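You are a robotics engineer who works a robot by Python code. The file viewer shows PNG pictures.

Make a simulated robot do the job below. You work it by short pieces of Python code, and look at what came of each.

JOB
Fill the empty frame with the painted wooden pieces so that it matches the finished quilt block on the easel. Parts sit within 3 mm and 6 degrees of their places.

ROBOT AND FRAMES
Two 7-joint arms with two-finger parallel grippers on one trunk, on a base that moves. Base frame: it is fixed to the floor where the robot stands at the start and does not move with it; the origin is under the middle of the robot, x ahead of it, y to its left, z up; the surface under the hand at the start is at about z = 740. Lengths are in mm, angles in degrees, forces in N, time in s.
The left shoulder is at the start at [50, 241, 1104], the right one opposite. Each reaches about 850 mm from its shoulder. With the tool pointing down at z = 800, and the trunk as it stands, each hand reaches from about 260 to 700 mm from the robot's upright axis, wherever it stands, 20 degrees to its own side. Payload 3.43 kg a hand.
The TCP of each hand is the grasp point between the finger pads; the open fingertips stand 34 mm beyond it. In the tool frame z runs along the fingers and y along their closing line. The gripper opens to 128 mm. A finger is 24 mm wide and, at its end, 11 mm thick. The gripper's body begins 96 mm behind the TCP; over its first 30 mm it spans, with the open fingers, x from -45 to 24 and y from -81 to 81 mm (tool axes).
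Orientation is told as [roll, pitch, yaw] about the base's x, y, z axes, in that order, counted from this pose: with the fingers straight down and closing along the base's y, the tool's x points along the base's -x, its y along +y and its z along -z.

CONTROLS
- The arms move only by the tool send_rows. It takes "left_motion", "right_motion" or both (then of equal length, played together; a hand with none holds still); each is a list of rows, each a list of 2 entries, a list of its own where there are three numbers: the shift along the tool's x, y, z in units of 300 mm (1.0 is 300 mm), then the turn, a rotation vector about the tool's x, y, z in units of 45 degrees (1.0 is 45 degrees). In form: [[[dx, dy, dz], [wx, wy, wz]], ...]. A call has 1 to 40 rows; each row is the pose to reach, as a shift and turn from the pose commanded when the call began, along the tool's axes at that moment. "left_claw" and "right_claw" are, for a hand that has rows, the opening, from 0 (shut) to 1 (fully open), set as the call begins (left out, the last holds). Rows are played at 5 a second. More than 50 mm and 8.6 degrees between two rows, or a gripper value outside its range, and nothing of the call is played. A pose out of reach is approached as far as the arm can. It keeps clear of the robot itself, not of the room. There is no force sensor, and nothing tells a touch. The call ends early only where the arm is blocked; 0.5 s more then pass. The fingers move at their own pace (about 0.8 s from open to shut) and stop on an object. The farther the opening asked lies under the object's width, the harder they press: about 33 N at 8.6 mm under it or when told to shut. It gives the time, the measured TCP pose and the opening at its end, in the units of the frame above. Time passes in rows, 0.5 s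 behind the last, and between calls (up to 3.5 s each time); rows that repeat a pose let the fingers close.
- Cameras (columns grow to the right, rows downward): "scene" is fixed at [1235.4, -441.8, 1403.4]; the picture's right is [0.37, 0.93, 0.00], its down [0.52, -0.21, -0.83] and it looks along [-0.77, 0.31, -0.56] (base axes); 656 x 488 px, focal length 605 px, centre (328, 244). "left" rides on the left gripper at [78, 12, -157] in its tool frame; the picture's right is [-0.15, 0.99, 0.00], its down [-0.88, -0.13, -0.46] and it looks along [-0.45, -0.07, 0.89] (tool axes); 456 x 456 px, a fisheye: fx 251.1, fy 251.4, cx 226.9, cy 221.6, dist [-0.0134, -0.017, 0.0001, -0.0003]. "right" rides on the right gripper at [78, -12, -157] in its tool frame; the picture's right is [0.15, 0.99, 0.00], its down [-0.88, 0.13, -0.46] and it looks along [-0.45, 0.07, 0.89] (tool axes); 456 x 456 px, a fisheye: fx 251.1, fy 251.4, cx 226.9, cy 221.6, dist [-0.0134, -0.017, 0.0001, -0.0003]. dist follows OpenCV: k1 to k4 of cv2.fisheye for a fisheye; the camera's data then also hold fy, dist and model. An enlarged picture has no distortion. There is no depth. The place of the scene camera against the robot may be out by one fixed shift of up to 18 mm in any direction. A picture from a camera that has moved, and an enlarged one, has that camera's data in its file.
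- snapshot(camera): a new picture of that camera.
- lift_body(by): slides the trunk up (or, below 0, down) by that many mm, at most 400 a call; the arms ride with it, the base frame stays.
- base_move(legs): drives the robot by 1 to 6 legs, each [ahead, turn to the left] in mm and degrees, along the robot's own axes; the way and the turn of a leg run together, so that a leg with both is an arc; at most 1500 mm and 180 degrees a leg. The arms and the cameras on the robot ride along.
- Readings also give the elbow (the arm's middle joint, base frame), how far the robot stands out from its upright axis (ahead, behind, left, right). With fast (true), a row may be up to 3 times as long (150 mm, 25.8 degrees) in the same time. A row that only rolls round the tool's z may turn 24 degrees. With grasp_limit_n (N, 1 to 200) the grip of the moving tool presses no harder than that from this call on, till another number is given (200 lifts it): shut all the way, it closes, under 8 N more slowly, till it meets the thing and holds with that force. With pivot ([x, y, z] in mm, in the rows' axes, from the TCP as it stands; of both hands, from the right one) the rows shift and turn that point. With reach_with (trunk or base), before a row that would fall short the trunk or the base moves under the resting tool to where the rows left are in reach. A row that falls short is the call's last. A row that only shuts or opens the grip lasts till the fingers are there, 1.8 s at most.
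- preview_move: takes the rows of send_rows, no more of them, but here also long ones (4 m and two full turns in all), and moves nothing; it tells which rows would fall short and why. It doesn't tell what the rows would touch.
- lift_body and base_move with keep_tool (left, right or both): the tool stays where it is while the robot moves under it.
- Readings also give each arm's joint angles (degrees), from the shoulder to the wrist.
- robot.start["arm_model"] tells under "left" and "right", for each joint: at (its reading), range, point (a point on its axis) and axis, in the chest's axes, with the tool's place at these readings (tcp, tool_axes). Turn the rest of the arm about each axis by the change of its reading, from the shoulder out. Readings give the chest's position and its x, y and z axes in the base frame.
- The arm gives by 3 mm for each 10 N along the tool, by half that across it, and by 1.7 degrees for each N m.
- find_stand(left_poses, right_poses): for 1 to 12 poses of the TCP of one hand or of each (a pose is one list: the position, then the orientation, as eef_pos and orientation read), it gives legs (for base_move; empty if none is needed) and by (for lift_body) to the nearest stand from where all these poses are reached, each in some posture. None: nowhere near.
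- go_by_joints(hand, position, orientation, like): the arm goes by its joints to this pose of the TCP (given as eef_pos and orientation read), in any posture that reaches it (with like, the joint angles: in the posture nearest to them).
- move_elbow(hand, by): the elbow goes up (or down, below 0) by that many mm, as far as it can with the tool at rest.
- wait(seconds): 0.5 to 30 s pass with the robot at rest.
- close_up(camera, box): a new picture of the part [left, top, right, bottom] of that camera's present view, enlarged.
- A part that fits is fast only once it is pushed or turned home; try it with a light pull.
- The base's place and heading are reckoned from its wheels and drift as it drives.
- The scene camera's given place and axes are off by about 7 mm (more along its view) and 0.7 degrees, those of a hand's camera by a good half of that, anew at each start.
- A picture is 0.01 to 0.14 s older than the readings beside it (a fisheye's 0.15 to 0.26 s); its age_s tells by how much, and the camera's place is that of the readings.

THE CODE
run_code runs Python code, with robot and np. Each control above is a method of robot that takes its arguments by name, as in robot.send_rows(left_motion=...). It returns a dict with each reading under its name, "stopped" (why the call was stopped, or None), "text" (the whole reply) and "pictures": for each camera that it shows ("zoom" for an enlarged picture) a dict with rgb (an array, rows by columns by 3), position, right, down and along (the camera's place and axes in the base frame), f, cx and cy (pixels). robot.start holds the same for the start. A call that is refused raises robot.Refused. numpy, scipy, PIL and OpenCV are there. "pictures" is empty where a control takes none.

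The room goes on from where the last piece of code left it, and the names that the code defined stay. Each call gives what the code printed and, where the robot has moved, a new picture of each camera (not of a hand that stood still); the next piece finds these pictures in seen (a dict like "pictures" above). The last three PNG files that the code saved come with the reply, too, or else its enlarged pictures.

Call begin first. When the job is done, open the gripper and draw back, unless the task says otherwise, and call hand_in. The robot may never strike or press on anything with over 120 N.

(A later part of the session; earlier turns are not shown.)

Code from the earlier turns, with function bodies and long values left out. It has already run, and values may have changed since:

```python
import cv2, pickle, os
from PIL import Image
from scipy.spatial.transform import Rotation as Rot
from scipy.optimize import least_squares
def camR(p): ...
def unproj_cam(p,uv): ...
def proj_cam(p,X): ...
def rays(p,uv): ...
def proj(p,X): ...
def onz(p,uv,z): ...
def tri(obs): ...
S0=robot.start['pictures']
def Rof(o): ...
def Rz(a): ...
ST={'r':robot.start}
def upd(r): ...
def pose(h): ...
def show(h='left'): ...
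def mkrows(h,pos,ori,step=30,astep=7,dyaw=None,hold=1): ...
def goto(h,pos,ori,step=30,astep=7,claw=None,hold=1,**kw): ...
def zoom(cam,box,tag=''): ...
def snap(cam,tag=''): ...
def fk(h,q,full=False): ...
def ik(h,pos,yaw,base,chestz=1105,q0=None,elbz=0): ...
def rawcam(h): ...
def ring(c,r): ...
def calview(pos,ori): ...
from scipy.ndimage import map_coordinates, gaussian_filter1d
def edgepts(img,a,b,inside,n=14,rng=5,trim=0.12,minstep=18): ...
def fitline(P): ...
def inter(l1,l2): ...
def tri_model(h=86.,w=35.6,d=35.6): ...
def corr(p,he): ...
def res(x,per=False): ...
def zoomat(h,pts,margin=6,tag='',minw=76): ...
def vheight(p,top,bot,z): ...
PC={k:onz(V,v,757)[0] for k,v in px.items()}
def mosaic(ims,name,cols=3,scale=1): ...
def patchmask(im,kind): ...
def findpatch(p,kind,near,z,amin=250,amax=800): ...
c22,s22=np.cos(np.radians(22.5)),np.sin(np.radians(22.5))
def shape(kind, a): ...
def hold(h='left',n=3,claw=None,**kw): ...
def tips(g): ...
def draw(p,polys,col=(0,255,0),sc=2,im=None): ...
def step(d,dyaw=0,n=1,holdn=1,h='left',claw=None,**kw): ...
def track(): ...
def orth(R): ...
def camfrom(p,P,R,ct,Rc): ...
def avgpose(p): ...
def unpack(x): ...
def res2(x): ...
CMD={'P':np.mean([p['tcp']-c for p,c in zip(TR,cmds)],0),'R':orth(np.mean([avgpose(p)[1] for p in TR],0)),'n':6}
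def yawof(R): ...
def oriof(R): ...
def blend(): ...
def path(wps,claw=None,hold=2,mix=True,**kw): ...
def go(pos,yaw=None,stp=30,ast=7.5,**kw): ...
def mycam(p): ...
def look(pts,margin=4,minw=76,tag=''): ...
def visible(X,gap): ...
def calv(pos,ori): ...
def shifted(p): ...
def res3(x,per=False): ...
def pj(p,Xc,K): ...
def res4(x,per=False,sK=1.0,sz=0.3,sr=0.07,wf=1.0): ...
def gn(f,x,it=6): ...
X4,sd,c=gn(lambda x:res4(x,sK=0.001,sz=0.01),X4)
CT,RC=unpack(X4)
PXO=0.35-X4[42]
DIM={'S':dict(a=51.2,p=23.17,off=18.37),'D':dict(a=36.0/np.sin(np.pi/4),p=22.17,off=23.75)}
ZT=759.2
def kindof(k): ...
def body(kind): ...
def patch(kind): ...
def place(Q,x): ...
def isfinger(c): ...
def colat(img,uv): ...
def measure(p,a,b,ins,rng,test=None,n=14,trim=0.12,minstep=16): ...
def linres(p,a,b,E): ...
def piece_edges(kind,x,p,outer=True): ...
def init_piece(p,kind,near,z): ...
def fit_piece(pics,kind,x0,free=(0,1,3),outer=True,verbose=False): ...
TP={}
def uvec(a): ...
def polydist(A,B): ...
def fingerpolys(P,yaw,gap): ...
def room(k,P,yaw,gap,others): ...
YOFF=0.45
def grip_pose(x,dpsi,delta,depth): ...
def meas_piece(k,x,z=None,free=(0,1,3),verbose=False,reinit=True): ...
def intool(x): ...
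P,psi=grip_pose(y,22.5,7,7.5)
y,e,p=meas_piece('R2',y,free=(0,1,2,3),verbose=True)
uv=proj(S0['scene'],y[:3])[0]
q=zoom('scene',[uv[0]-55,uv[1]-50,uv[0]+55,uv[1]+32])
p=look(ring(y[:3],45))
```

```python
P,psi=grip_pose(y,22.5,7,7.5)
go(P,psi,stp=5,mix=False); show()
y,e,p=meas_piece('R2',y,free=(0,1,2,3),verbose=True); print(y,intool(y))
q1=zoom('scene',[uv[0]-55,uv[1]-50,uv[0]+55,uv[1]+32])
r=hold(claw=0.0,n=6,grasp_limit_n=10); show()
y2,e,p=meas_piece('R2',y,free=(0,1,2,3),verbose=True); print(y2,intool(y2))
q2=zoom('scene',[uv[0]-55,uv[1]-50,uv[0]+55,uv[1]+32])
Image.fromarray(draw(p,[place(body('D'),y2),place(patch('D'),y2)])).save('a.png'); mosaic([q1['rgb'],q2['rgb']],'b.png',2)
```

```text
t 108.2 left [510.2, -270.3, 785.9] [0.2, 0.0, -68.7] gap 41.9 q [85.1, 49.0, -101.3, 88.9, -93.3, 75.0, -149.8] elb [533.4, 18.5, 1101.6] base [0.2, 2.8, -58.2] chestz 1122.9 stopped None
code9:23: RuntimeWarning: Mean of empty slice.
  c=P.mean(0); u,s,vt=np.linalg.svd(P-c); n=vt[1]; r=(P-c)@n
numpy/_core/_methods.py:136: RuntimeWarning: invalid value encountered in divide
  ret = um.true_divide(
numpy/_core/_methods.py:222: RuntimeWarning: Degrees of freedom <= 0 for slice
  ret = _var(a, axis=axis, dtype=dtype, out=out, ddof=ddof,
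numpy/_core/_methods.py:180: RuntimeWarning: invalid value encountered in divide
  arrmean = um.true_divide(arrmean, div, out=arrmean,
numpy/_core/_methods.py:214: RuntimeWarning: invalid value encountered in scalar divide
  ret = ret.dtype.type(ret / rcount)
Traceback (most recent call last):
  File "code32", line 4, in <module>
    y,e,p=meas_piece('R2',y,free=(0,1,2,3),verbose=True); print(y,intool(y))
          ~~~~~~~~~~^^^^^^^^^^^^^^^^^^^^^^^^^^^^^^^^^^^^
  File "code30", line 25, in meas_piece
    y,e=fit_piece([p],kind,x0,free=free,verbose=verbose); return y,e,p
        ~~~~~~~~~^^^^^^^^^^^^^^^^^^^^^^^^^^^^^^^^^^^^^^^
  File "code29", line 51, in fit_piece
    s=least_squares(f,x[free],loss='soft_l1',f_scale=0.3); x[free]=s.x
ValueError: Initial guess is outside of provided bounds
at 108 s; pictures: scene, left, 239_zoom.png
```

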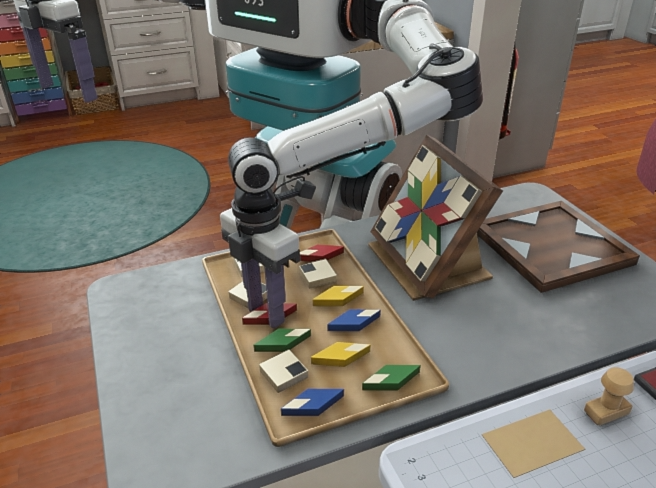

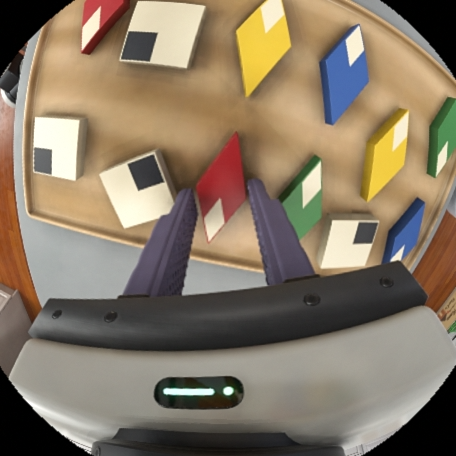

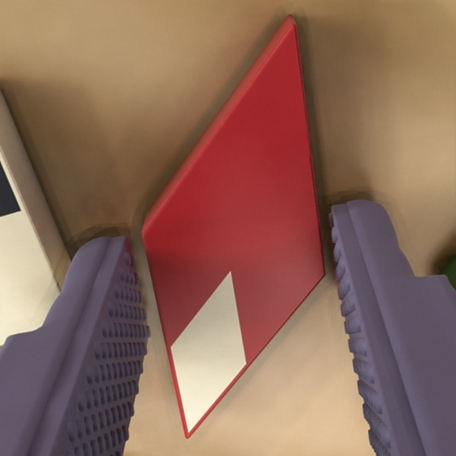

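```python
def patchmask(im,kind):
    im=im.astype(float); r,g,b=im[...,0],im[...,1],im[...,2]
    if kind=='S': return ((im.max(2)<125)&(b>=r-5)&(b>=g-5)&(r<=g+5)&(b<g+22)).astype(np.uint8)
    return ((im.min(2)>80)&(b>0.68*r)&(g>0.87*r)&(g<1.1*r)&(g>=b)).astype(np.uint8)
y,e,p=meas_piece('R2',y,free=(0,1,2,3),verbose=True); print(y,intool(y))
q1=zoom('scene',[uv[0]-55,uv[1]-50,uv[0]+55,uv[1]+32])
r=hold(claw=0.0,n=6,grasp_limit_n=10); show()
y2,e,p=meas_piece('R2',y,free=(0,1,2,3),verbose=True); print(y2,intool(y2))
q2=zoom('scene',[uv[0]-55,uv[1]-50,uv[0]+55,uv[1]+32])
Image.fromarray(draw(p,[place(body('D'),y2),place(patch('D'),y2)])).save('a.png'); mosaic([q1['rgb'],q2['rgb']],'b.png',2)
```

```text
p:14:-0.17 p:14:-0.11 p:14:0.02 p:14:-0.25 o0:13:1.36 o1:14:0.13 o3:14:0.16
[ 508.69 -264.18  759.84  -91.36] [  6.88   0.94  26.44 -22.64]
t 110.2 left [510.2, -270.4, 785.9] [0.2, -0.1, -68.7] gap 35.5 q [85.1, 49.0, -101.3, 88.9, -93.3, 75.0, -149.8] elb [533.4, 18.5, 1101.6] base [0.2, 2.8, -58.2] chestz 1122.9 stopped None
    p:14:-0.14 p:14:-0.10 p:14:0.04 p:14:-0.22 o0:13:1.38 o1:13:0.08 o3:9:1.02
[ 507.95 -264.12  760.05  -91.02] [  7.21   0.27  26.23 -22.31]
at 110 s; pictures: scene, left, a.png, b.png
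```

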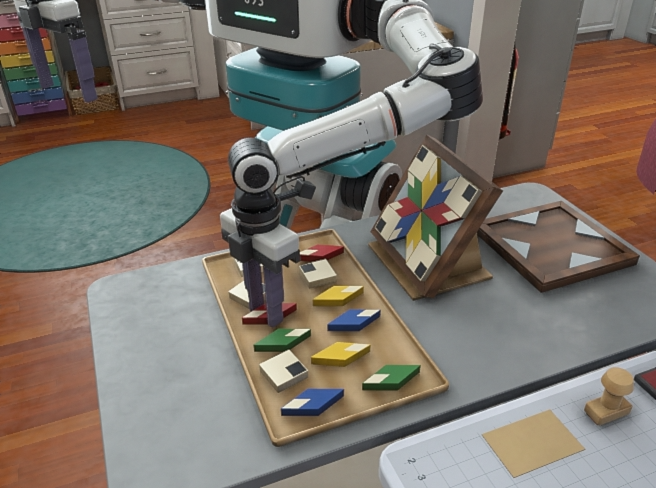

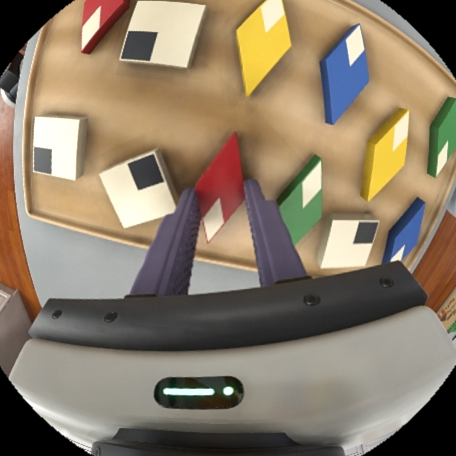

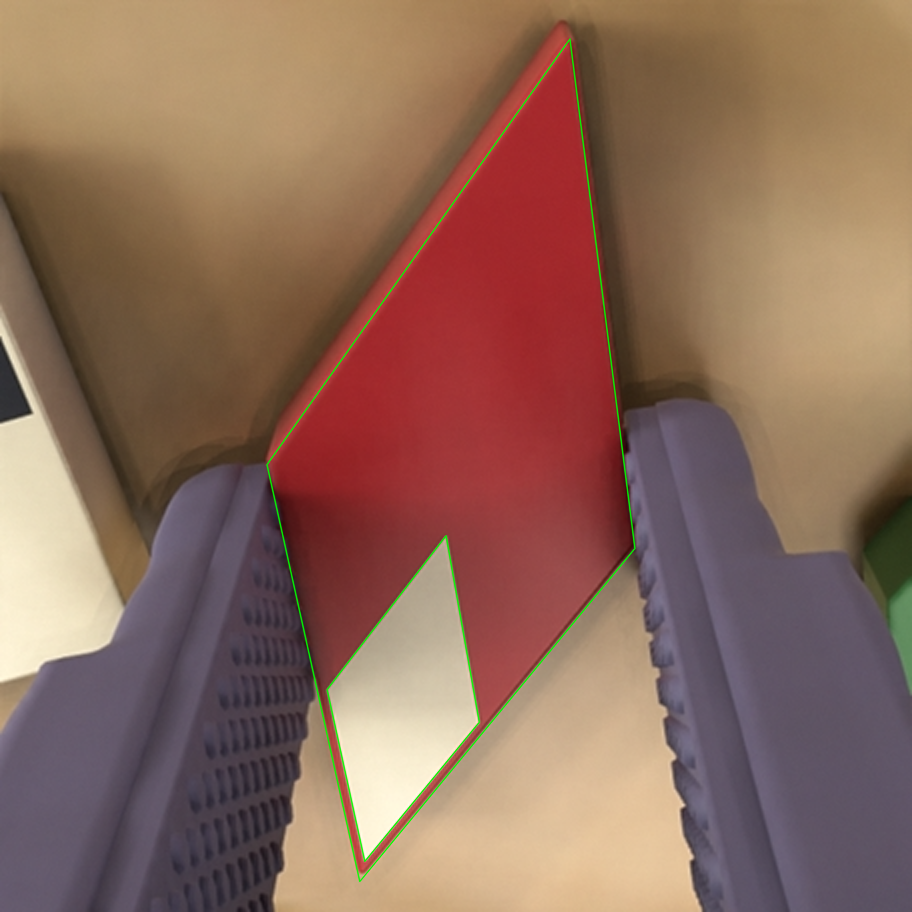

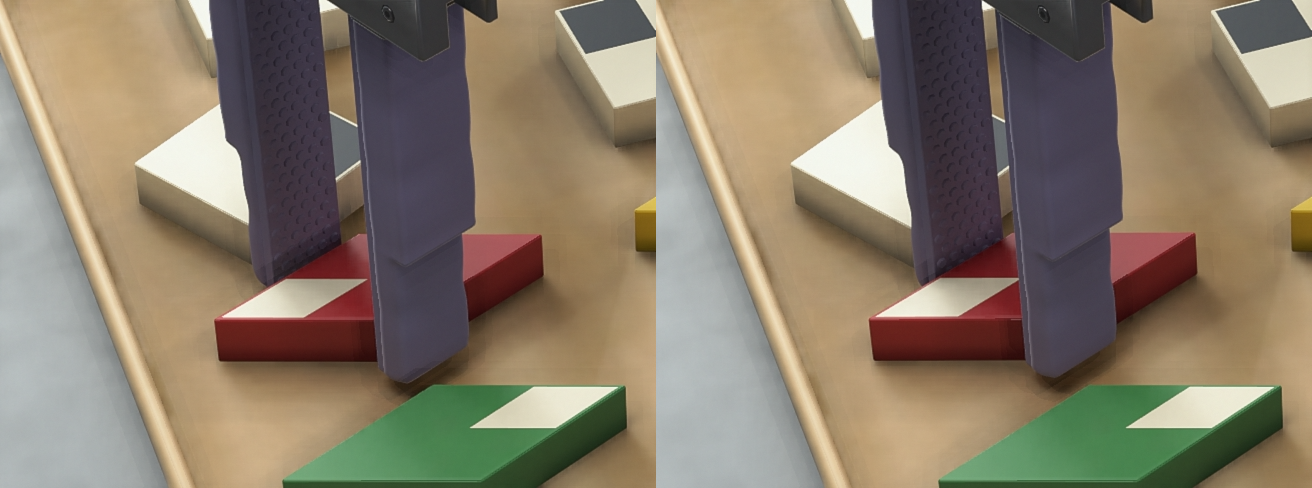

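```python
_pe=piece_edges
def piece_edges(kind,x,p,outer=True): return [e for e in _pe(kind,x,p,outer) if e[3] not in ('o0','o3') or kind=='S']
def held_world(H):
    """H: piece pose in the tool (x,y,z,yaw offset) -> base pose under the commanded tool"""
    return np.r_[CMD['P']+CMD['R']@H[:3],yawof(CMD['R'])+H[3]]
def meas_held(k,H,verbose=False,tilt=False):
    kind=kindof(k); x=held_world(H); p=look(place(body(kind),x),margin=3)
    try: x0=init_piece(p,kind,x[:3],x[2])
    except Exception: x0=x
    if not np.all(np.isfinite(x0)) or np.linalg.norm(x0[:2]-x[:2])>8: x0=x
    y,e=fit_piece([p],kind,x0,free=(0,1,2,3),verbose=verbose)
    if tilt:
        y6,e6=fit_piece([p],kind,np.r_[y,0,0],free=(0,1,2,3,4,5),verbose=verbose)
        print('   with tilt',intool(y6[:4]),'tilt about tool x,y',(np.r_[y6[4:],0]@CMD['R'])[:2],round(e6,2))
    return intool(y),e,p
H0,e,p=meas_held('R2',intool(y2),True,True); print(H0,e)
path([(CMD['P']+[0,0,15],CMD['R'],6,7),(CMD['P']+[0,0,60],CMD['R'],20,7)])
H,e,p=meas_held('R2',H0,True,True); print(H,e); show()
go(CMD['P']+[0,0,20],-13+0); 
H,e,p=meas_held('R2',H,True,True); print(H,e); show()
uv=proj(S0['scene'],held_world(H)[:3])[0]; q=zoom('scene',[uv[0]-55,uv[1]-45,uv[0]+55,uv[1]+37]); QS=q
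Image.fromarray(cv2.resize(q['rgb'][130:380,150:500],None,fx=3,fy=3,interpolation=cv2.INTER_CUBIC)).save('b.png')
```

```text
p:14:0.01 p:14:-0.13 p:14:0.00 p:14:-0.08 o1:13:0.17
    p:14:0.00 p:14:-0.05 p:14:-0.01 p:14:-0.04 o1:13:0.06
   with tilt [  7.06   0.28  26.74 -22.39] tilt about tool x,y [ 0.81 -0.68] 0.15
[  7.32   0.3   25.81 -22.3 ] 0.16051120378040418
    p:14:0.01 p:14:-0.04 p:14:0.01 p:14:-0.03 o1:12:0.27
    p:14:-0.01 p:14:-0.03 p:14:-0.00 p:14:-0.01 o1:13:0.14
   with tilt [  7.29   0.32  26.11 -22.37] tilt about tool x,y [ 0.47 -0.2 ] 0.24
[  7.4    0.34  25.73 -22.36] 0.2275631814770762
t 111.9 left [509.6, -271.5, 848.0] [0.2, -0.1, -68.7] gap 35.5 q [90.7, 50.6, -98.3, 91.7, -90.1, 82.3, -149.4] elb [535.9, 27.4, 1123.5] base [0.2, 2.8, -58.2] chestz 1122.9 stopped None
    p:14:-0.00 p:14:0.07 p:14:-0.01 p:14:0.04 o1:13:-0.30
    p:14:-0.01 p:14:0.01 p:14:-0.01 p:14:0.03 o1:14:0.04
   with tilt [  7.19   0.35  26.36 -22.49] tilt about tool x,y [-0.12 -0.67] 0.26
[  7.49   0.4   25.54 -22.43] 0.24292654928865418
t 114.0 left [512.2, -271.6, 865.8] [0.4, 0.0, -13.0] gap 35.5 q [91.4, 50.7, -96.6, 91.5, -89.4, 84.8, -94.3] elb [535.3, 24.8, 1131.4] base [0.2, 2.8, -58.2] chestz 1128.1 stopped None
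at 114 s; pictures: scene, left, b.png
```

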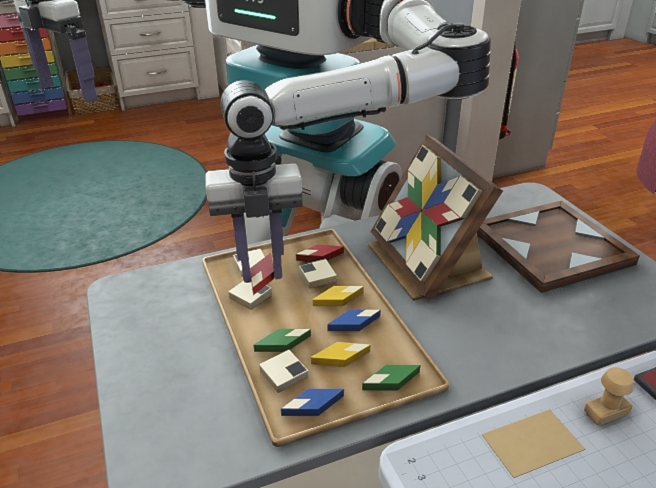

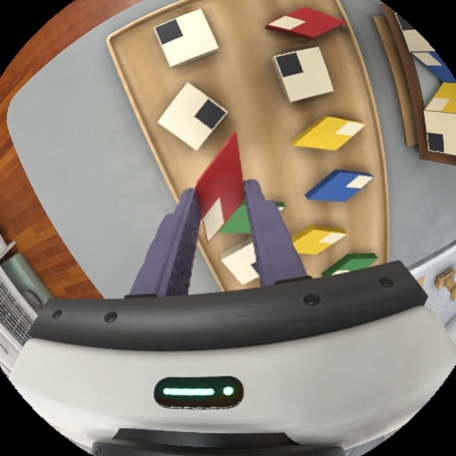

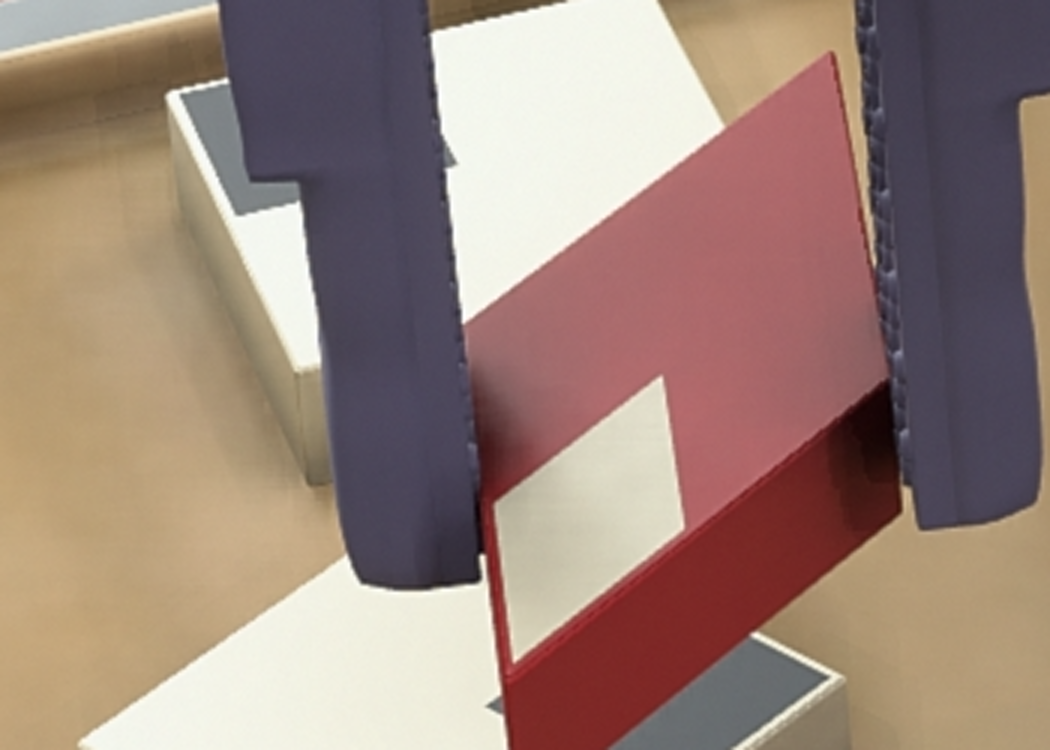

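```python
def s2z(u): return (np.array(u,float)+0.5)/3-0.5+[150,130]
xw=held_world(H); Bw=place(body('D'),xw); Pw=place(patch('D'),xw)
ob=[(Pw[0],(514,664)),(Pw[1],(685,527)),(Pw[2],(662,376)),(Pw[3],(493,504)),(Bw[1],(886,382)),(Bw[2],(832,50))]
def f(t): return np.concatenate([(proj(QS,X+t[:3])[0]-s2z(u)) for X,u in ob]+[t[:3]/30])
s=least_squares(f,np.zeros(3)); t=s.x; print(t,s.fun)
th=least_squares(lambda h:proj(QS,Bw[1]+t-[0,0,h[0]])[0]-s2z((901,511)),[15.]); print('thickness',th.x,th.fun)
for sg,u in ((1,(920,530)),(-1,(479,582))):
    s=least_squares(lambda v:proj(QS,CMD['P']+t+CMD['R']@np.array([-12,v[0],v[1]]))[0]-s2z(u),[sg*18,34.]); print('tip y,z',s.x)
go([500,-200,1030],-20,stp=35); show()
```

```text
[-11.05  15.91  -5.73] [-2.08 -1.55 -1.4   0.68  0.43 -0.1   0.1  -0.99  0.46  0.98  2.7   1.09 -0.37  0.53 -0.19]
thickness [13.93] [-1.87  0.12]
tip y,z [19.88 32.52]
tip y,z [-18.35  33.54]
t 115.7 left [498.1, -198.2, 1030.2] [0.2, -0.3, -20.1] gap 35.5 q [109.7, 60.6, -89.2, 102.3, -76.6, 105.5, -98.3] elb [537.1, 87.9, 1182.9] base [0.2, 2.8, -58.2] chestz 1125.4 stopped None
at 116 s; pictures: scene, left
```

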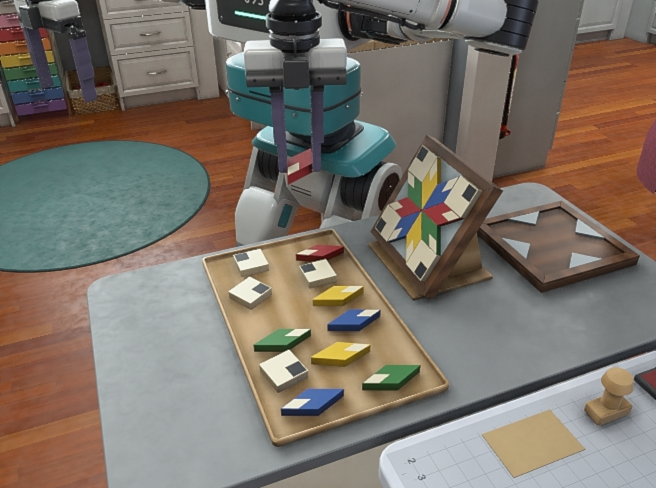

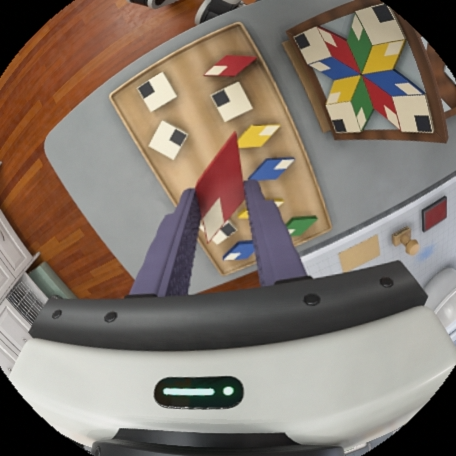

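```python
def turn_to(hd):
    assert CMD['P'][2]>1020
    h0=ST['r']['robot x, y, heading'][2]
    r=upd(robot.base_move(legs=[[0,float(hd-h0)]]))
    if r['stopped']: print(r['text']); raise RuntimeError('base stopped')
    P,R=pose('left'); dy=yawof(R)-yawof(CMD['R']); CMD['R']=Rz(dy)@CMD['R']; CMD['P']=P; CMD['n']=1
    return r
def q7(): return ST['r']['left_joint angles'][6]
turn_to(-10); show(); print(CMD['P'],oriof(CMD['R']))
FR=np.r_[X4[6:9],X4[9]]; print(FR)
go([560,300,900],45,stp=25); show()
```

```text
t 118.5 left [474.4, 251.7, 1029.2] [0.3, -0.2, 29.9] gap 35.5 q [109.6, 60.5, -89.1, 102.2, -76.7, 105.5, -98.3] elb [282.4, 464.1, 1181.9] base [0.7, 2.4, -8.4] chestz 1125.4 stopped None
[ 474.4  251.7 1029.2] [ 0.02 -0.03 29.9 ]
[521.67 301.1  762.1    0.05]
t 120.5 left [559.3, 299.7, 900.1] [0.3, -0.6, 45.0] gap 35.5 q [94.5, 57.6, -94.4, 84.2, -88.0, 89.7, -100.2] elb [301.9, 454.1, 1136.3] base [0.7, 2.4, -8.4] chestz 1125.4 stopped None
at 120 s; pictures: scene, right, left
```

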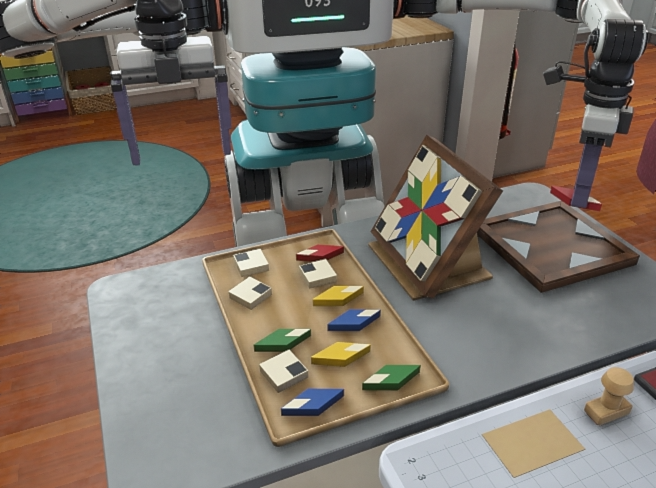

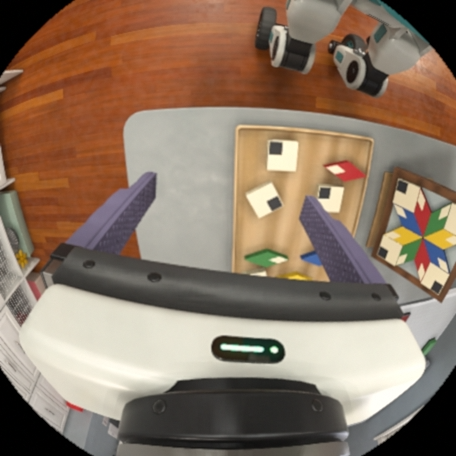

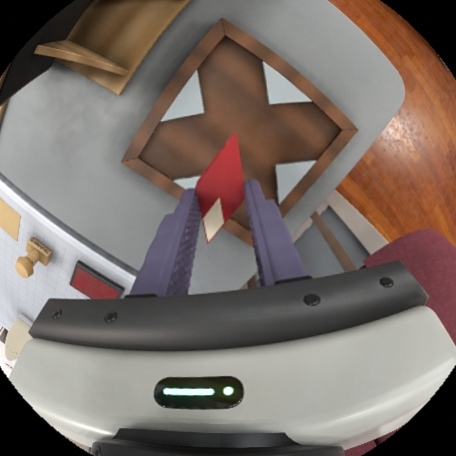

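```python
FD=dict(h=88.99,w=36.78,d=36.85,ho=105.7,dz=0.0)
PLACED={}   # name -> pose in the frame's own axes (x,y,z,yaw)
TH=14.0; REC=5.2
def fr2w(u,F=None):
    F=FR if F is None else F
    return np.r_[place(np.array([u[:3]],float),F)[0],u[3]+F[3]]
def w2fr(x,F=None):
    F=FR if F is None else F
    R=Rz(F[3])
    if len(F)>4: R=Rot.from_rotvec([F[4],F[5],0],degrees=True).as_matrix()@R
    return np.r_[(x[:3]-F[:3])@R,(x[3]-F[3]+180)%360-180]
def frame_edges(D):
    ed=[]
    for k,T in enumerate(tri_model(D['h'],D['w'],D['d'])):
        for i in range(3): ed.append((T[i],T[(i+1)%3],T.mean(0),'t%d%d'%(k,i)))
        ho=D['ho']; O=np.array([[ho,-ho*.9,D['dz']],[ho,0,D['dz']],[ho,ho*.9,D['dz']],[0,0,0]])@Rz(90*k).T
        ed+=[(O[0],O[1],O[3],'o%da'%k),(O[1],O[2],O[3],'o%db'%k)]
    return ed
def occluders(p,held,F):
    hs=[]
    for k,x in [(k,fr2w(u,F)) for k,u in PLACED.items()]+([held] if held else []):
        B=place(body(kindof(k)),x); hs.append(cv2.convexHull(proj(p,np.vstack([B,B-[0,0,TH]])).astype(np.float32)))
    return hs
def inbody(p,E):
    d=unproj_cam(p,E)@RC.T; t=d*((-90-CT[2])/d[:,2])[:,None]+CT
    return t[:,0]<27.5
istri=lambda c:(c.min(1)>85)&(c[:,2]>=c[:,0]-6)&(c[:,1]>=c[:,0]-3)
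iswood=lambda c:(c[:,0]>c[:,2]+8)
def frame_meas(pics,F,rngmm,held):
    M=[]
    for p in pics:
        hs=occluders(p,held,F)
        for j,(a,b,i_,tg) in enumerate(frame_edges(FD)):
            W=place(np.array([a,b,i_]),F); dep=((W-p['position'])@p['along'])
            if dep.min()<30: continue
            rng=max(2,rngmm*p['f']/dep[:2].mean())
            E=measure(p,*W,rng,test=istri if tg[0]=='t' else iswood,n=16,trim=0.15 if tg[0]=='t' else 0.03,minstep=18)
            if len(E): E=E[~inbody(p,E)]
            E=np.array([e for e in E if all(cv2.pointPolygonTest(h,(float(e[0]),float(e[1])),True)<-4 for h in hs)])
            if len(E)>=3: M.append((p,j,E,tg))
    return M
def fit_frame(pics,F0,free=(0,1,2,3),stages=(2.0,0.7,0.5),held=None,verbose=False):
    F=np.r_[F0,0,0][:6].astype(float); free=list(free); ed=frame_edges(FD)
    for rngmm in stages:
        M=frame_meas(pics,F,rngmm,held)
        def f(v,per=False):
            G=F.copy(); G[free]=v; r=[linres(p,*place(np.array(ed[j][:2]),G),E) for p,j,E,tg in M]
            return r if per else np.concatenate(r+[G[4:6]/0.5])
        s=least_squares(f,F[free],loss='cauchy',f_scale=0.4 if rngmm<1 else 1.5); F[free]=s.x
    if verbose: print('   ',' '.join('%s:%d:%.2f'%(m[3],len(r),np.median(r)) for m,r in zip(M,f(s.x,True))))
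    return F,np.median(np.abs(s.fun)),len(s.fun)
def frame_overlay(p,F,extra=()):
    ho=FD['ho']; return draw(p,[place(T,F) for T in tri_model(FD['h'],FD['w'],FD['d'])]+[place(ring([0,0,0],ho),F)]+list(extra))
hw=held_world(H)
p=look(place(ring([0,0,0],106),FR),margin=8)
F,e,n=fit_frame([p],FR,stages=(6,2,0.7),held=('R2',hw),verbose=True); print(F,e,n)
Image.fromarray(frame_overlay(p,F)).save('a.png')
```

```text
t00:8:0.41 t02:3:-0.25 o0a:13:-0.34 o0b:6:-0.33 t10:16:0.03 t11:15:0.86 t12:16:-0.14 o1a:8:-0.35 o1b:16:-0.25 t20:16:-0.04 t21:16:0.17 t22:16:-0.25 o2a:16:-0.11 o2b:16:-0.04 t30:16:0.52 t31:16:-0.03 t32:16:-0.46 o3a:16:-0.03 o3b:16:-0.40
[521.73 298.92 763.55   0.08   0.     0.  ] 0.19483480646203544 263
at 120 s; pictures: a.png
```

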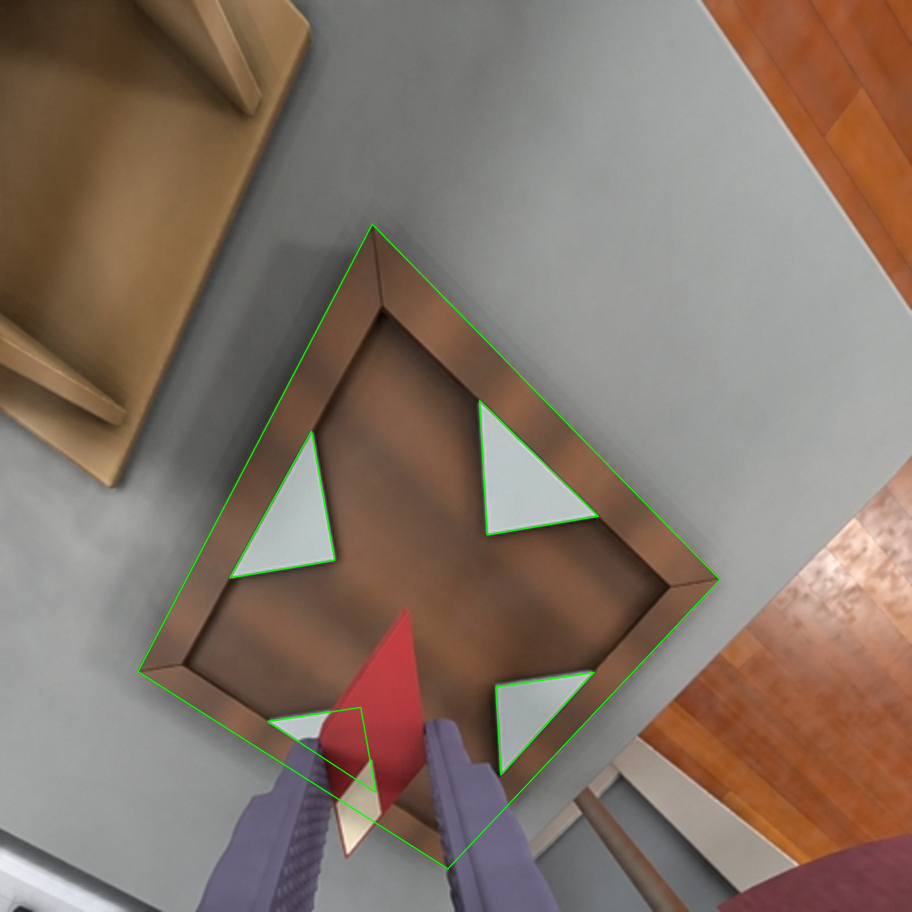

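```python
FR=F[:4].copy()
SC=52.0
def slot(phi,kind='D'):
    r=SC*c22 if kind=='D' else SC*(1+np.sqrt(2)/2)
    return np.r_[r*uvec(phi)[:2],TH-REC,phi]
def tool_for(xw,H):
    psi=xw[3]-H[3]; R=Rof([0,0,psi]); return xw[:3]-R@H[:3],psi
def frame_pics(F,ks=range(4)):
    pics=[]
    for k in ks:
        Q=place(np.array([[50,0,0],[107,-42,0],[107,42,0]])@Rz(90*k).T,F)
        dc=((Q-CMD['P'])@CMD['R']-CT)@RC
        if (dc[:,1]/dc[:,2]).min()>0.2: continue
        pics.append(look(Q,margin=2))
    return pics
u=slot(22.5); P,psi=tool_for(fr2w(u+[0,0,REC+12,0]),H); print(P,psi)
go(P,psi,stp=20); show()
H,e,p=meas_held('R2',H); print(H)
pics=frame_pics(FR); hw=('R2',held_world(H))
F,e,n=fit_frame(pics,FR,held=hw,verbose=True); print(F,e,n)
F6,e,n=fit_frame(pics,F,free=range(6),stages=(.5,),held=hw,verbose=True); print(F6,e,n)
mosaic([frame_overlay(p,F6) for p in pics],'a.png',2,0.7)
```

```text
[571.67 322.37 815.08] 45.00037372423106
t 121.9 left [572.5, 324.7, 815.2] [0.0, 0.1, 45.0] gap 35.5 q [85.1, 56.6, -96.0, 77.2, -90.3, 79.6, -105.8] elb [305.3, 449.8, 1105.7] base [0.7, 2.4, -8.4] chestz 1125.4 stopped None
[  7.65   0.47  25.26 -22.52]
    t00:16:-0.13 t02:8:-0.18 o0a:6:-3.12 t10:16:-1.78 t11:16:-0.16 t12:16:-1.05 o1a:9:-1.87 o1b:7:-1.82 t20:16:-0.27 t21:16:-0.14 t22:14:-1.36 o2a:13:0.19 o2b:11:-0.00 t30:16:-0.05 t31:16:-0.81 t32:16:-1.02 o3a:5:-0.62 o3b:8:-0.25
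[522.44 300.32 762.59  -0.1    0.     0.  ] 0.35429331556266885 227
    t00:16:-0.07 t02:8:-0.14 t10:16:-0.39 t11:16:-0.11 t12:16:-2.49 o1a:9:0.07 o1b:7:-0.30 t20:16:-0.06 t21:16:0.21 t22:14:-1.52 o2a:13:0.44 o2b:11:-0.37 t30:16:-0.80 t31:16:-0.64 t32:16:-0.24 o3a:4:-2.07 o3b:7:-1.05
[522.29 300.39 762.62  -0.1    0.24  -0.21] 0.318479801380562 219
at 122 s; pictures: scene, left, a.png
```

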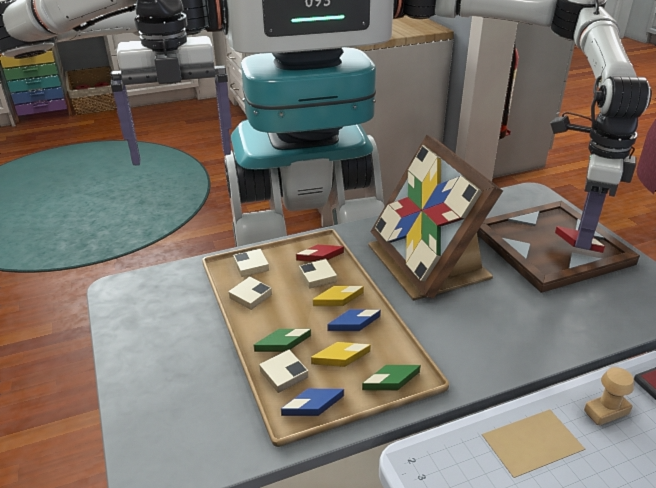

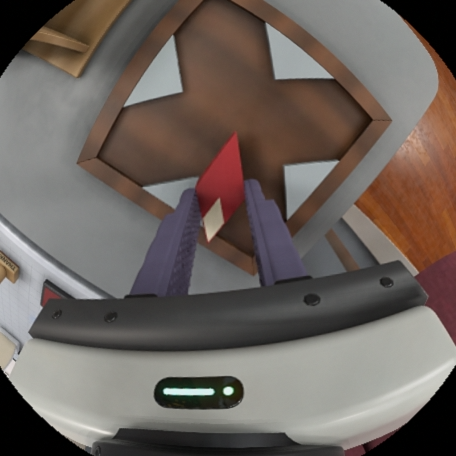

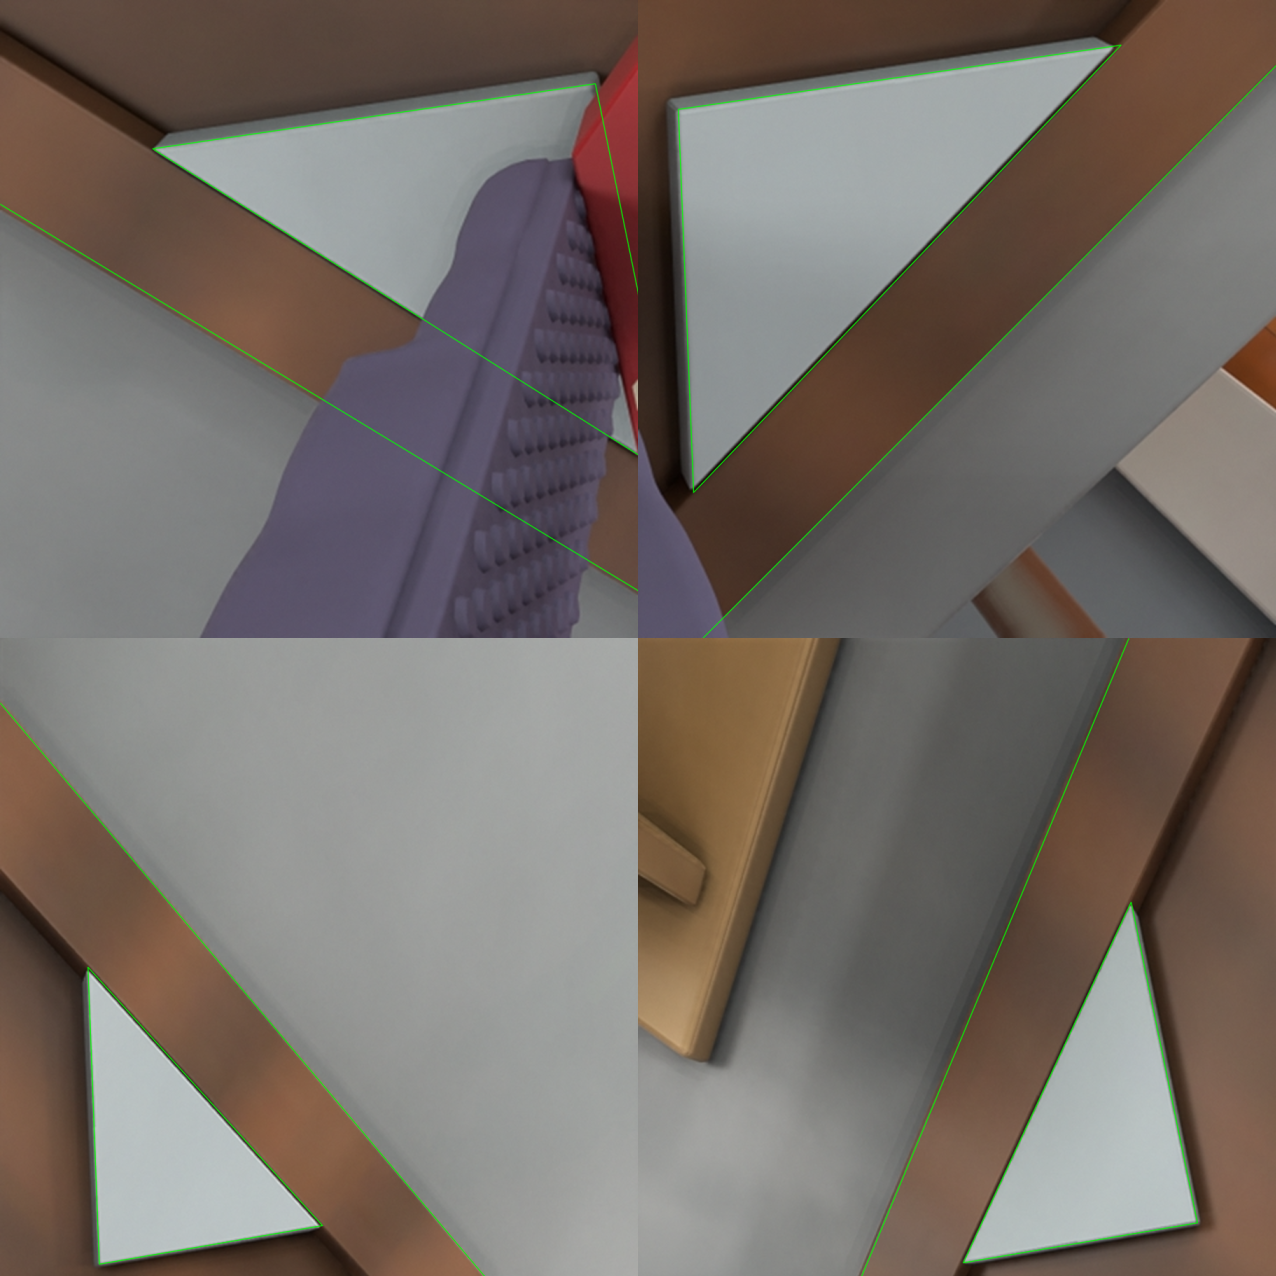

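```python
def fit_dims(sets):
    Ms=[frame_meas(pics,F,0.8,hw) for pics,F,hw in sets]
    def f(v,per=False):
        D=dict(FD); D['h']=v[0]; D['d']=v[0]-v[2]; D['w']=D['d']; D['ho']=v[1]; ed=frame_edges(D); r=[]
        for M,G in zip(Ms,v[3:].reshape(-1,6)):
            r+=[linres(p,*place(np.array(ed[j][:2]),G),E) for p,j,E,tg in M]
        if per: return r
        return np.concatenate(r+[v[3:].reshape(-1,6)[:,4:].ravel()/0.3,[(v[2]-52.14)/0.01]])
    s=least_squares(f,np.r_[FD['h'],FD['ho'],52.14,np.concatenate([np.r_[F,0,0][:6] for _,F,_ in sets])],loss='cauchy',f_scale=0.7)
    print(' '.join('%s:%.1f'%(m[3],np.median(r)) for m,r in zip(sum(Ms,[]),f(s.x,True))))
    return s.x
SETS=[(pics,F6,hw)]
v=fit_dims(SETS); print(v)
# second view, turned, to average the bevel effects
go(CMD['P']+[-60,-30,5],150,stp=20); H2=H.copy(); hw2=('R2',held_world(H)); pics2=frame_pics(FR); F2,e,n=fit_frame(pics2,FR,free=range(6),held=hw2,stages=(3,1,.7)); SETS.append((pics2,F2,hw2))
v=fit_dims(SETS); print(v[:3],v[3:].reshape(-1,6))
mosaic([frame_overlay(p,F2) for p in pics2],'a.png',2,0.7)
```

```text
t00:0.4 t02:0.1 o0a:-0.4 t10:-0.9 t11:-0.1 t12:-0.1 o1a:0.1 o1b:-0.6 t20:0.2 t21:0.1 t22:0.1 o2a:0.3 o2b:-0.0 t30:-0.2 t31:0.1 t32:0.0 o3a:-0.4 o3b:1.2
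[ 88.49 105.61  52.14 522.29 300.21 763.23  -0.13   0.12  -0.42]
t00:0.6 t02:0.2 o0a:-0.3 t10:-0.7 t11:0.0 t12:-0.1 o1a:0.2 o1b:-0.6 t20:0.4 t21:0.2 t22:0.1 o2a:0.3 o2b:-0.0 t30:-0.1 t31:0.2 t32:0.1 o3a:-0.4 o3b:1.2 t00:0.1 t01:-0.1 t02:0.1 o0a:-0.3 o0b:-0.8 t10:-0.3 t12:-0.3 o1a:0.3 o1b:-0.1 t20:-0.4 t22:0.1 o2b:-0.2 t30:0.1 t31:-0.1 t32:-0.2 o3a:0.2 o3b:1.3
[ 88.4  105.53  52.14] [[522.27 300.19 763.38  -0.13   0.13  -0.43]
 [523.13 298.35 764.2   -0.05  -0.12  -0.18]]
at 125 s; pictures: scene, left, a.png
```

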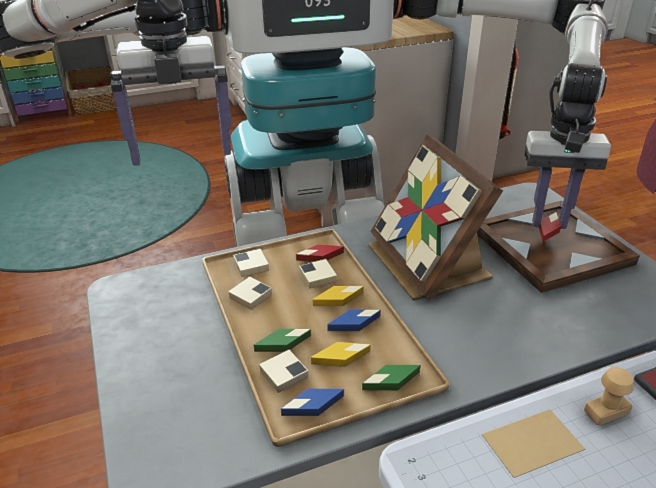

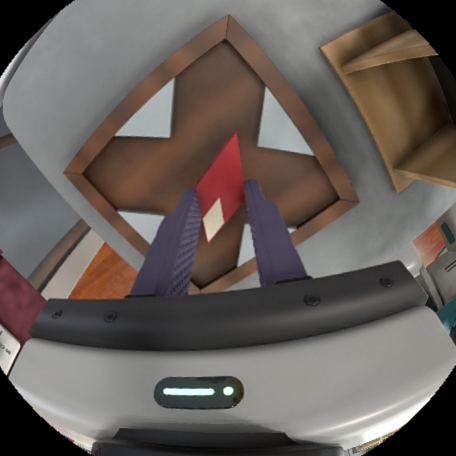

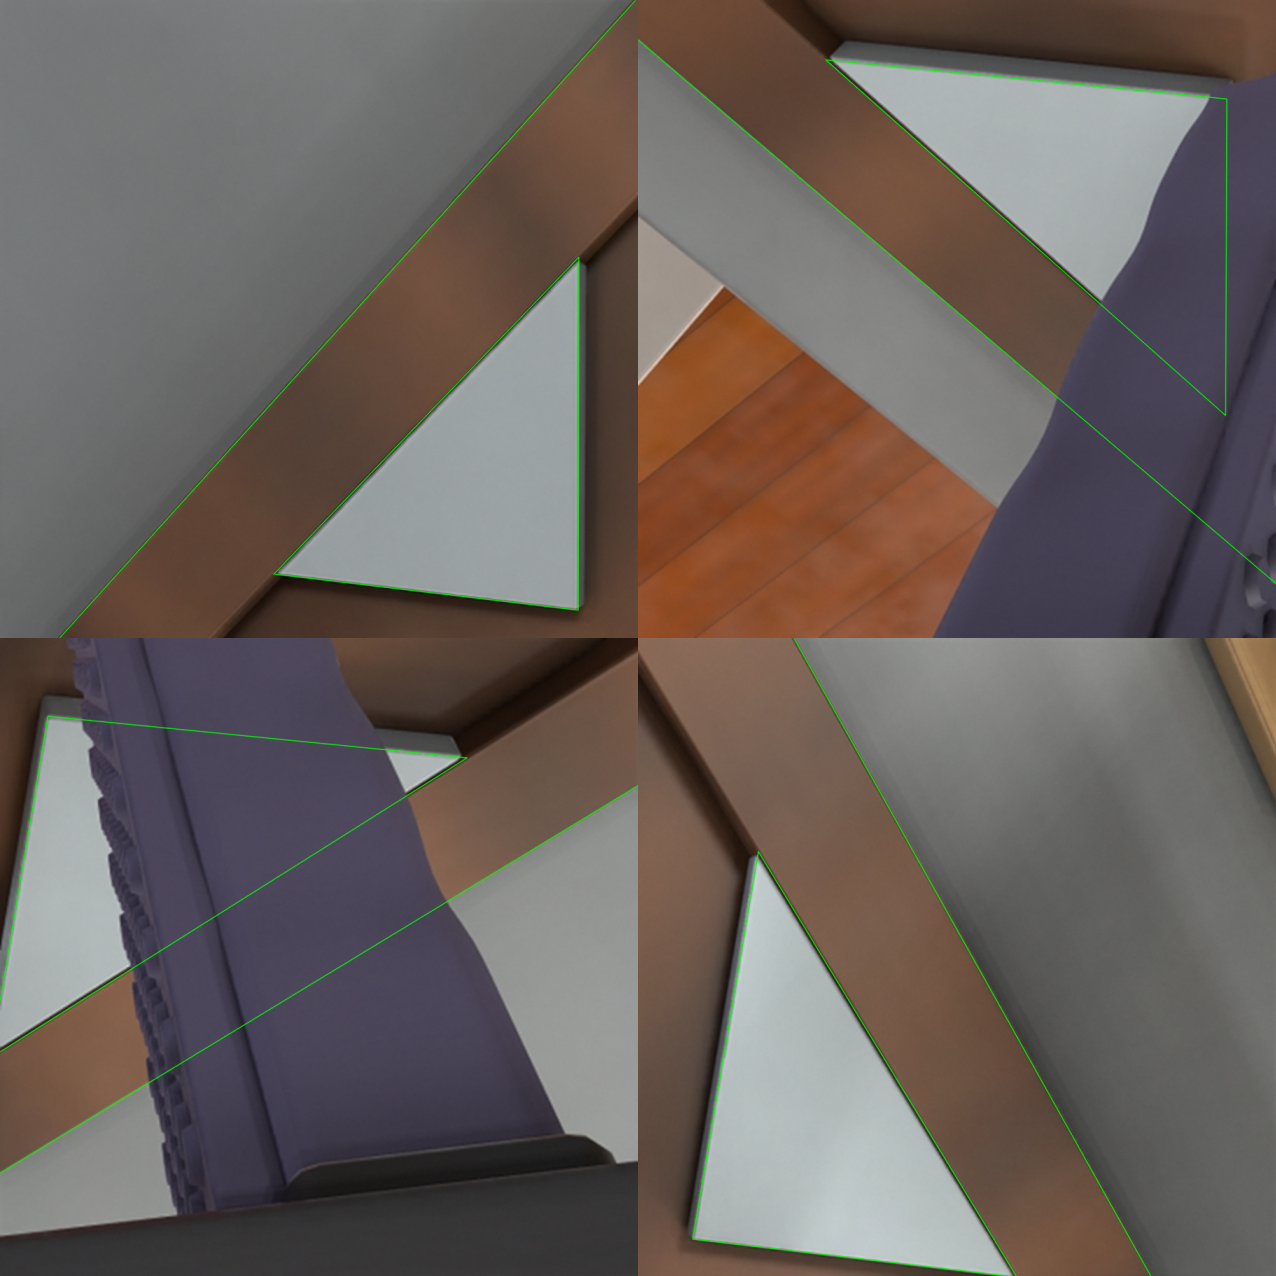

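```python
FD.update(h=88.85,d=88.85-52.4,w=88.85-52.4,ho=106.06)
HELD={'k':'R2','H':np.array([7.35,0.36,25.85,-22.4])}
def update_held(verbose=False):
    k=HELD['k']; H=HELD['H']; x=held_world(H); p=look(place(body(kindof(k)),x),margin=3)
    y,e=fit_piece([p],kindof(k),x,free=(0,1,3),verbose=verbose); yz,_=fit_piece([p],kindof(k),y,free=(0,1,2,3))
    HELD['H']=intool(y); HELD['zfree']=intool(yz)[2]; HELD['e']=e; HELD['p']=p
    return HELD['H']
def see_frame(stages=(2.0,0.7,0.5),verbose=False):
    global FR,F6,FP
    hw=(HELD['k'],held_world(HELD['H'])) if HELD['k'] else None
    FP=frame_pics(FR); F6,e,n=fit_frame(FP,FR,free=range(6),held=hw,stages=stages,verbose=verbose); FR=F6[:4].copy()
    assert n>60 and e<0.8,(n,e)
    return e,n
def rel(tag=''):
    update_held(); e,n=see_frame(); u=w2fr(held_world(HELD['H']),F6)
    return u,e,n
def wrap(a): return (a+180)%360-180
def servo(ut,tol=0.3,ztol=0.4,atol=0.25,it=4,stp=4,first=None):
    for i in range(it+1):
        u,e,n=rel() if (first is None or i>0) else (first,0,0)
        d=ut-u; d[3]=wrap(d[3])
        print('   err',-d,'| H',HELD['H'],'zf %.2f'%HELD['zfree'],'| fit %.2f/%d'%(e,n),'tilt',F6[4:])
        if (np.hypot(*d[:2])<tol and abs(d[2])<ztol and abs(d[3])<atol) or i==it: return u
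        shift(d,stp)
def shift(d,stp=4):
    """move the held piece by d (frame axes: x,y,z,yaw), turning about its centre"""
    c=held_world(HELD['H'])[:3]; Rn=Rz(d[3])@CMD['R']; Pn=c+Rz(FR[3])@d[:3]-Rn@HELD['H'][:3]
    path([(Pn,Rn,stp,3)],mix=False)
u=slot(22.5); off=np.r_[1.5*uvec(135),0]
P,psi=tool_for(fr2w(u+off+[0,0,REC+8,0]),HELD['H']); go(P,psi,stp=20); show()
servo(u+off+[0,0,REC+3,0],tol=0.6,ztol=0.8)
uv=proj(S0['scene'],held_world(HELD['H'])[:3]+[-11,16,-6])[0]; q=zoom('scene',[min(uv[0]-55,546),uv[1]-45,min(uv[0]+55,656),uv[1]+37])
Image.fromarray(q['rgb']).save('b.png'); Image.fromarray(HELD['p']['rgb']).save('a.png')
```

```text
t 128.7 left [570.5, 322.8, 812.4] [0.0, -0.1, 44.9] gap 35.5 q [80.9, 57.0, -90.3, 78.0, -93.3, 81.2, -105.6] elb [301.8, 450.6, 1093.5] base [0.7, 2.4, -8.4] chestz 1125.4 stopped None
   err [-1.21 -1.46  5.48 -0.04] | H [  7.33   0.44  25.85 -22.58] zf 25.18 | fit 0.15/228 tilt [ 0.07 -0.06]
   err [ 1.02  0.47  0.87 -0.04] | H [  7.3    0.44  25.85 -22.59] zf 25.06 | fit 0.18/230 tilt [ 0.03 -0.12]
   err [ 0.14  0.52 -0.97 -0.04] | H [  7.3    0.44  25.85 -22.59] zf 25.06 | fit 0.20/232 tilt [ 0.04 -0.11]
   err [-0.34 -0.34 -0.06 -0.01] | H [  7.3    0.44  25.85 -22.59] zf 25.06 | fit 0.19/230 tilt [ 0.04 -0.11]
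at 131 s; pictures: scene, left, b.png, a.png
```

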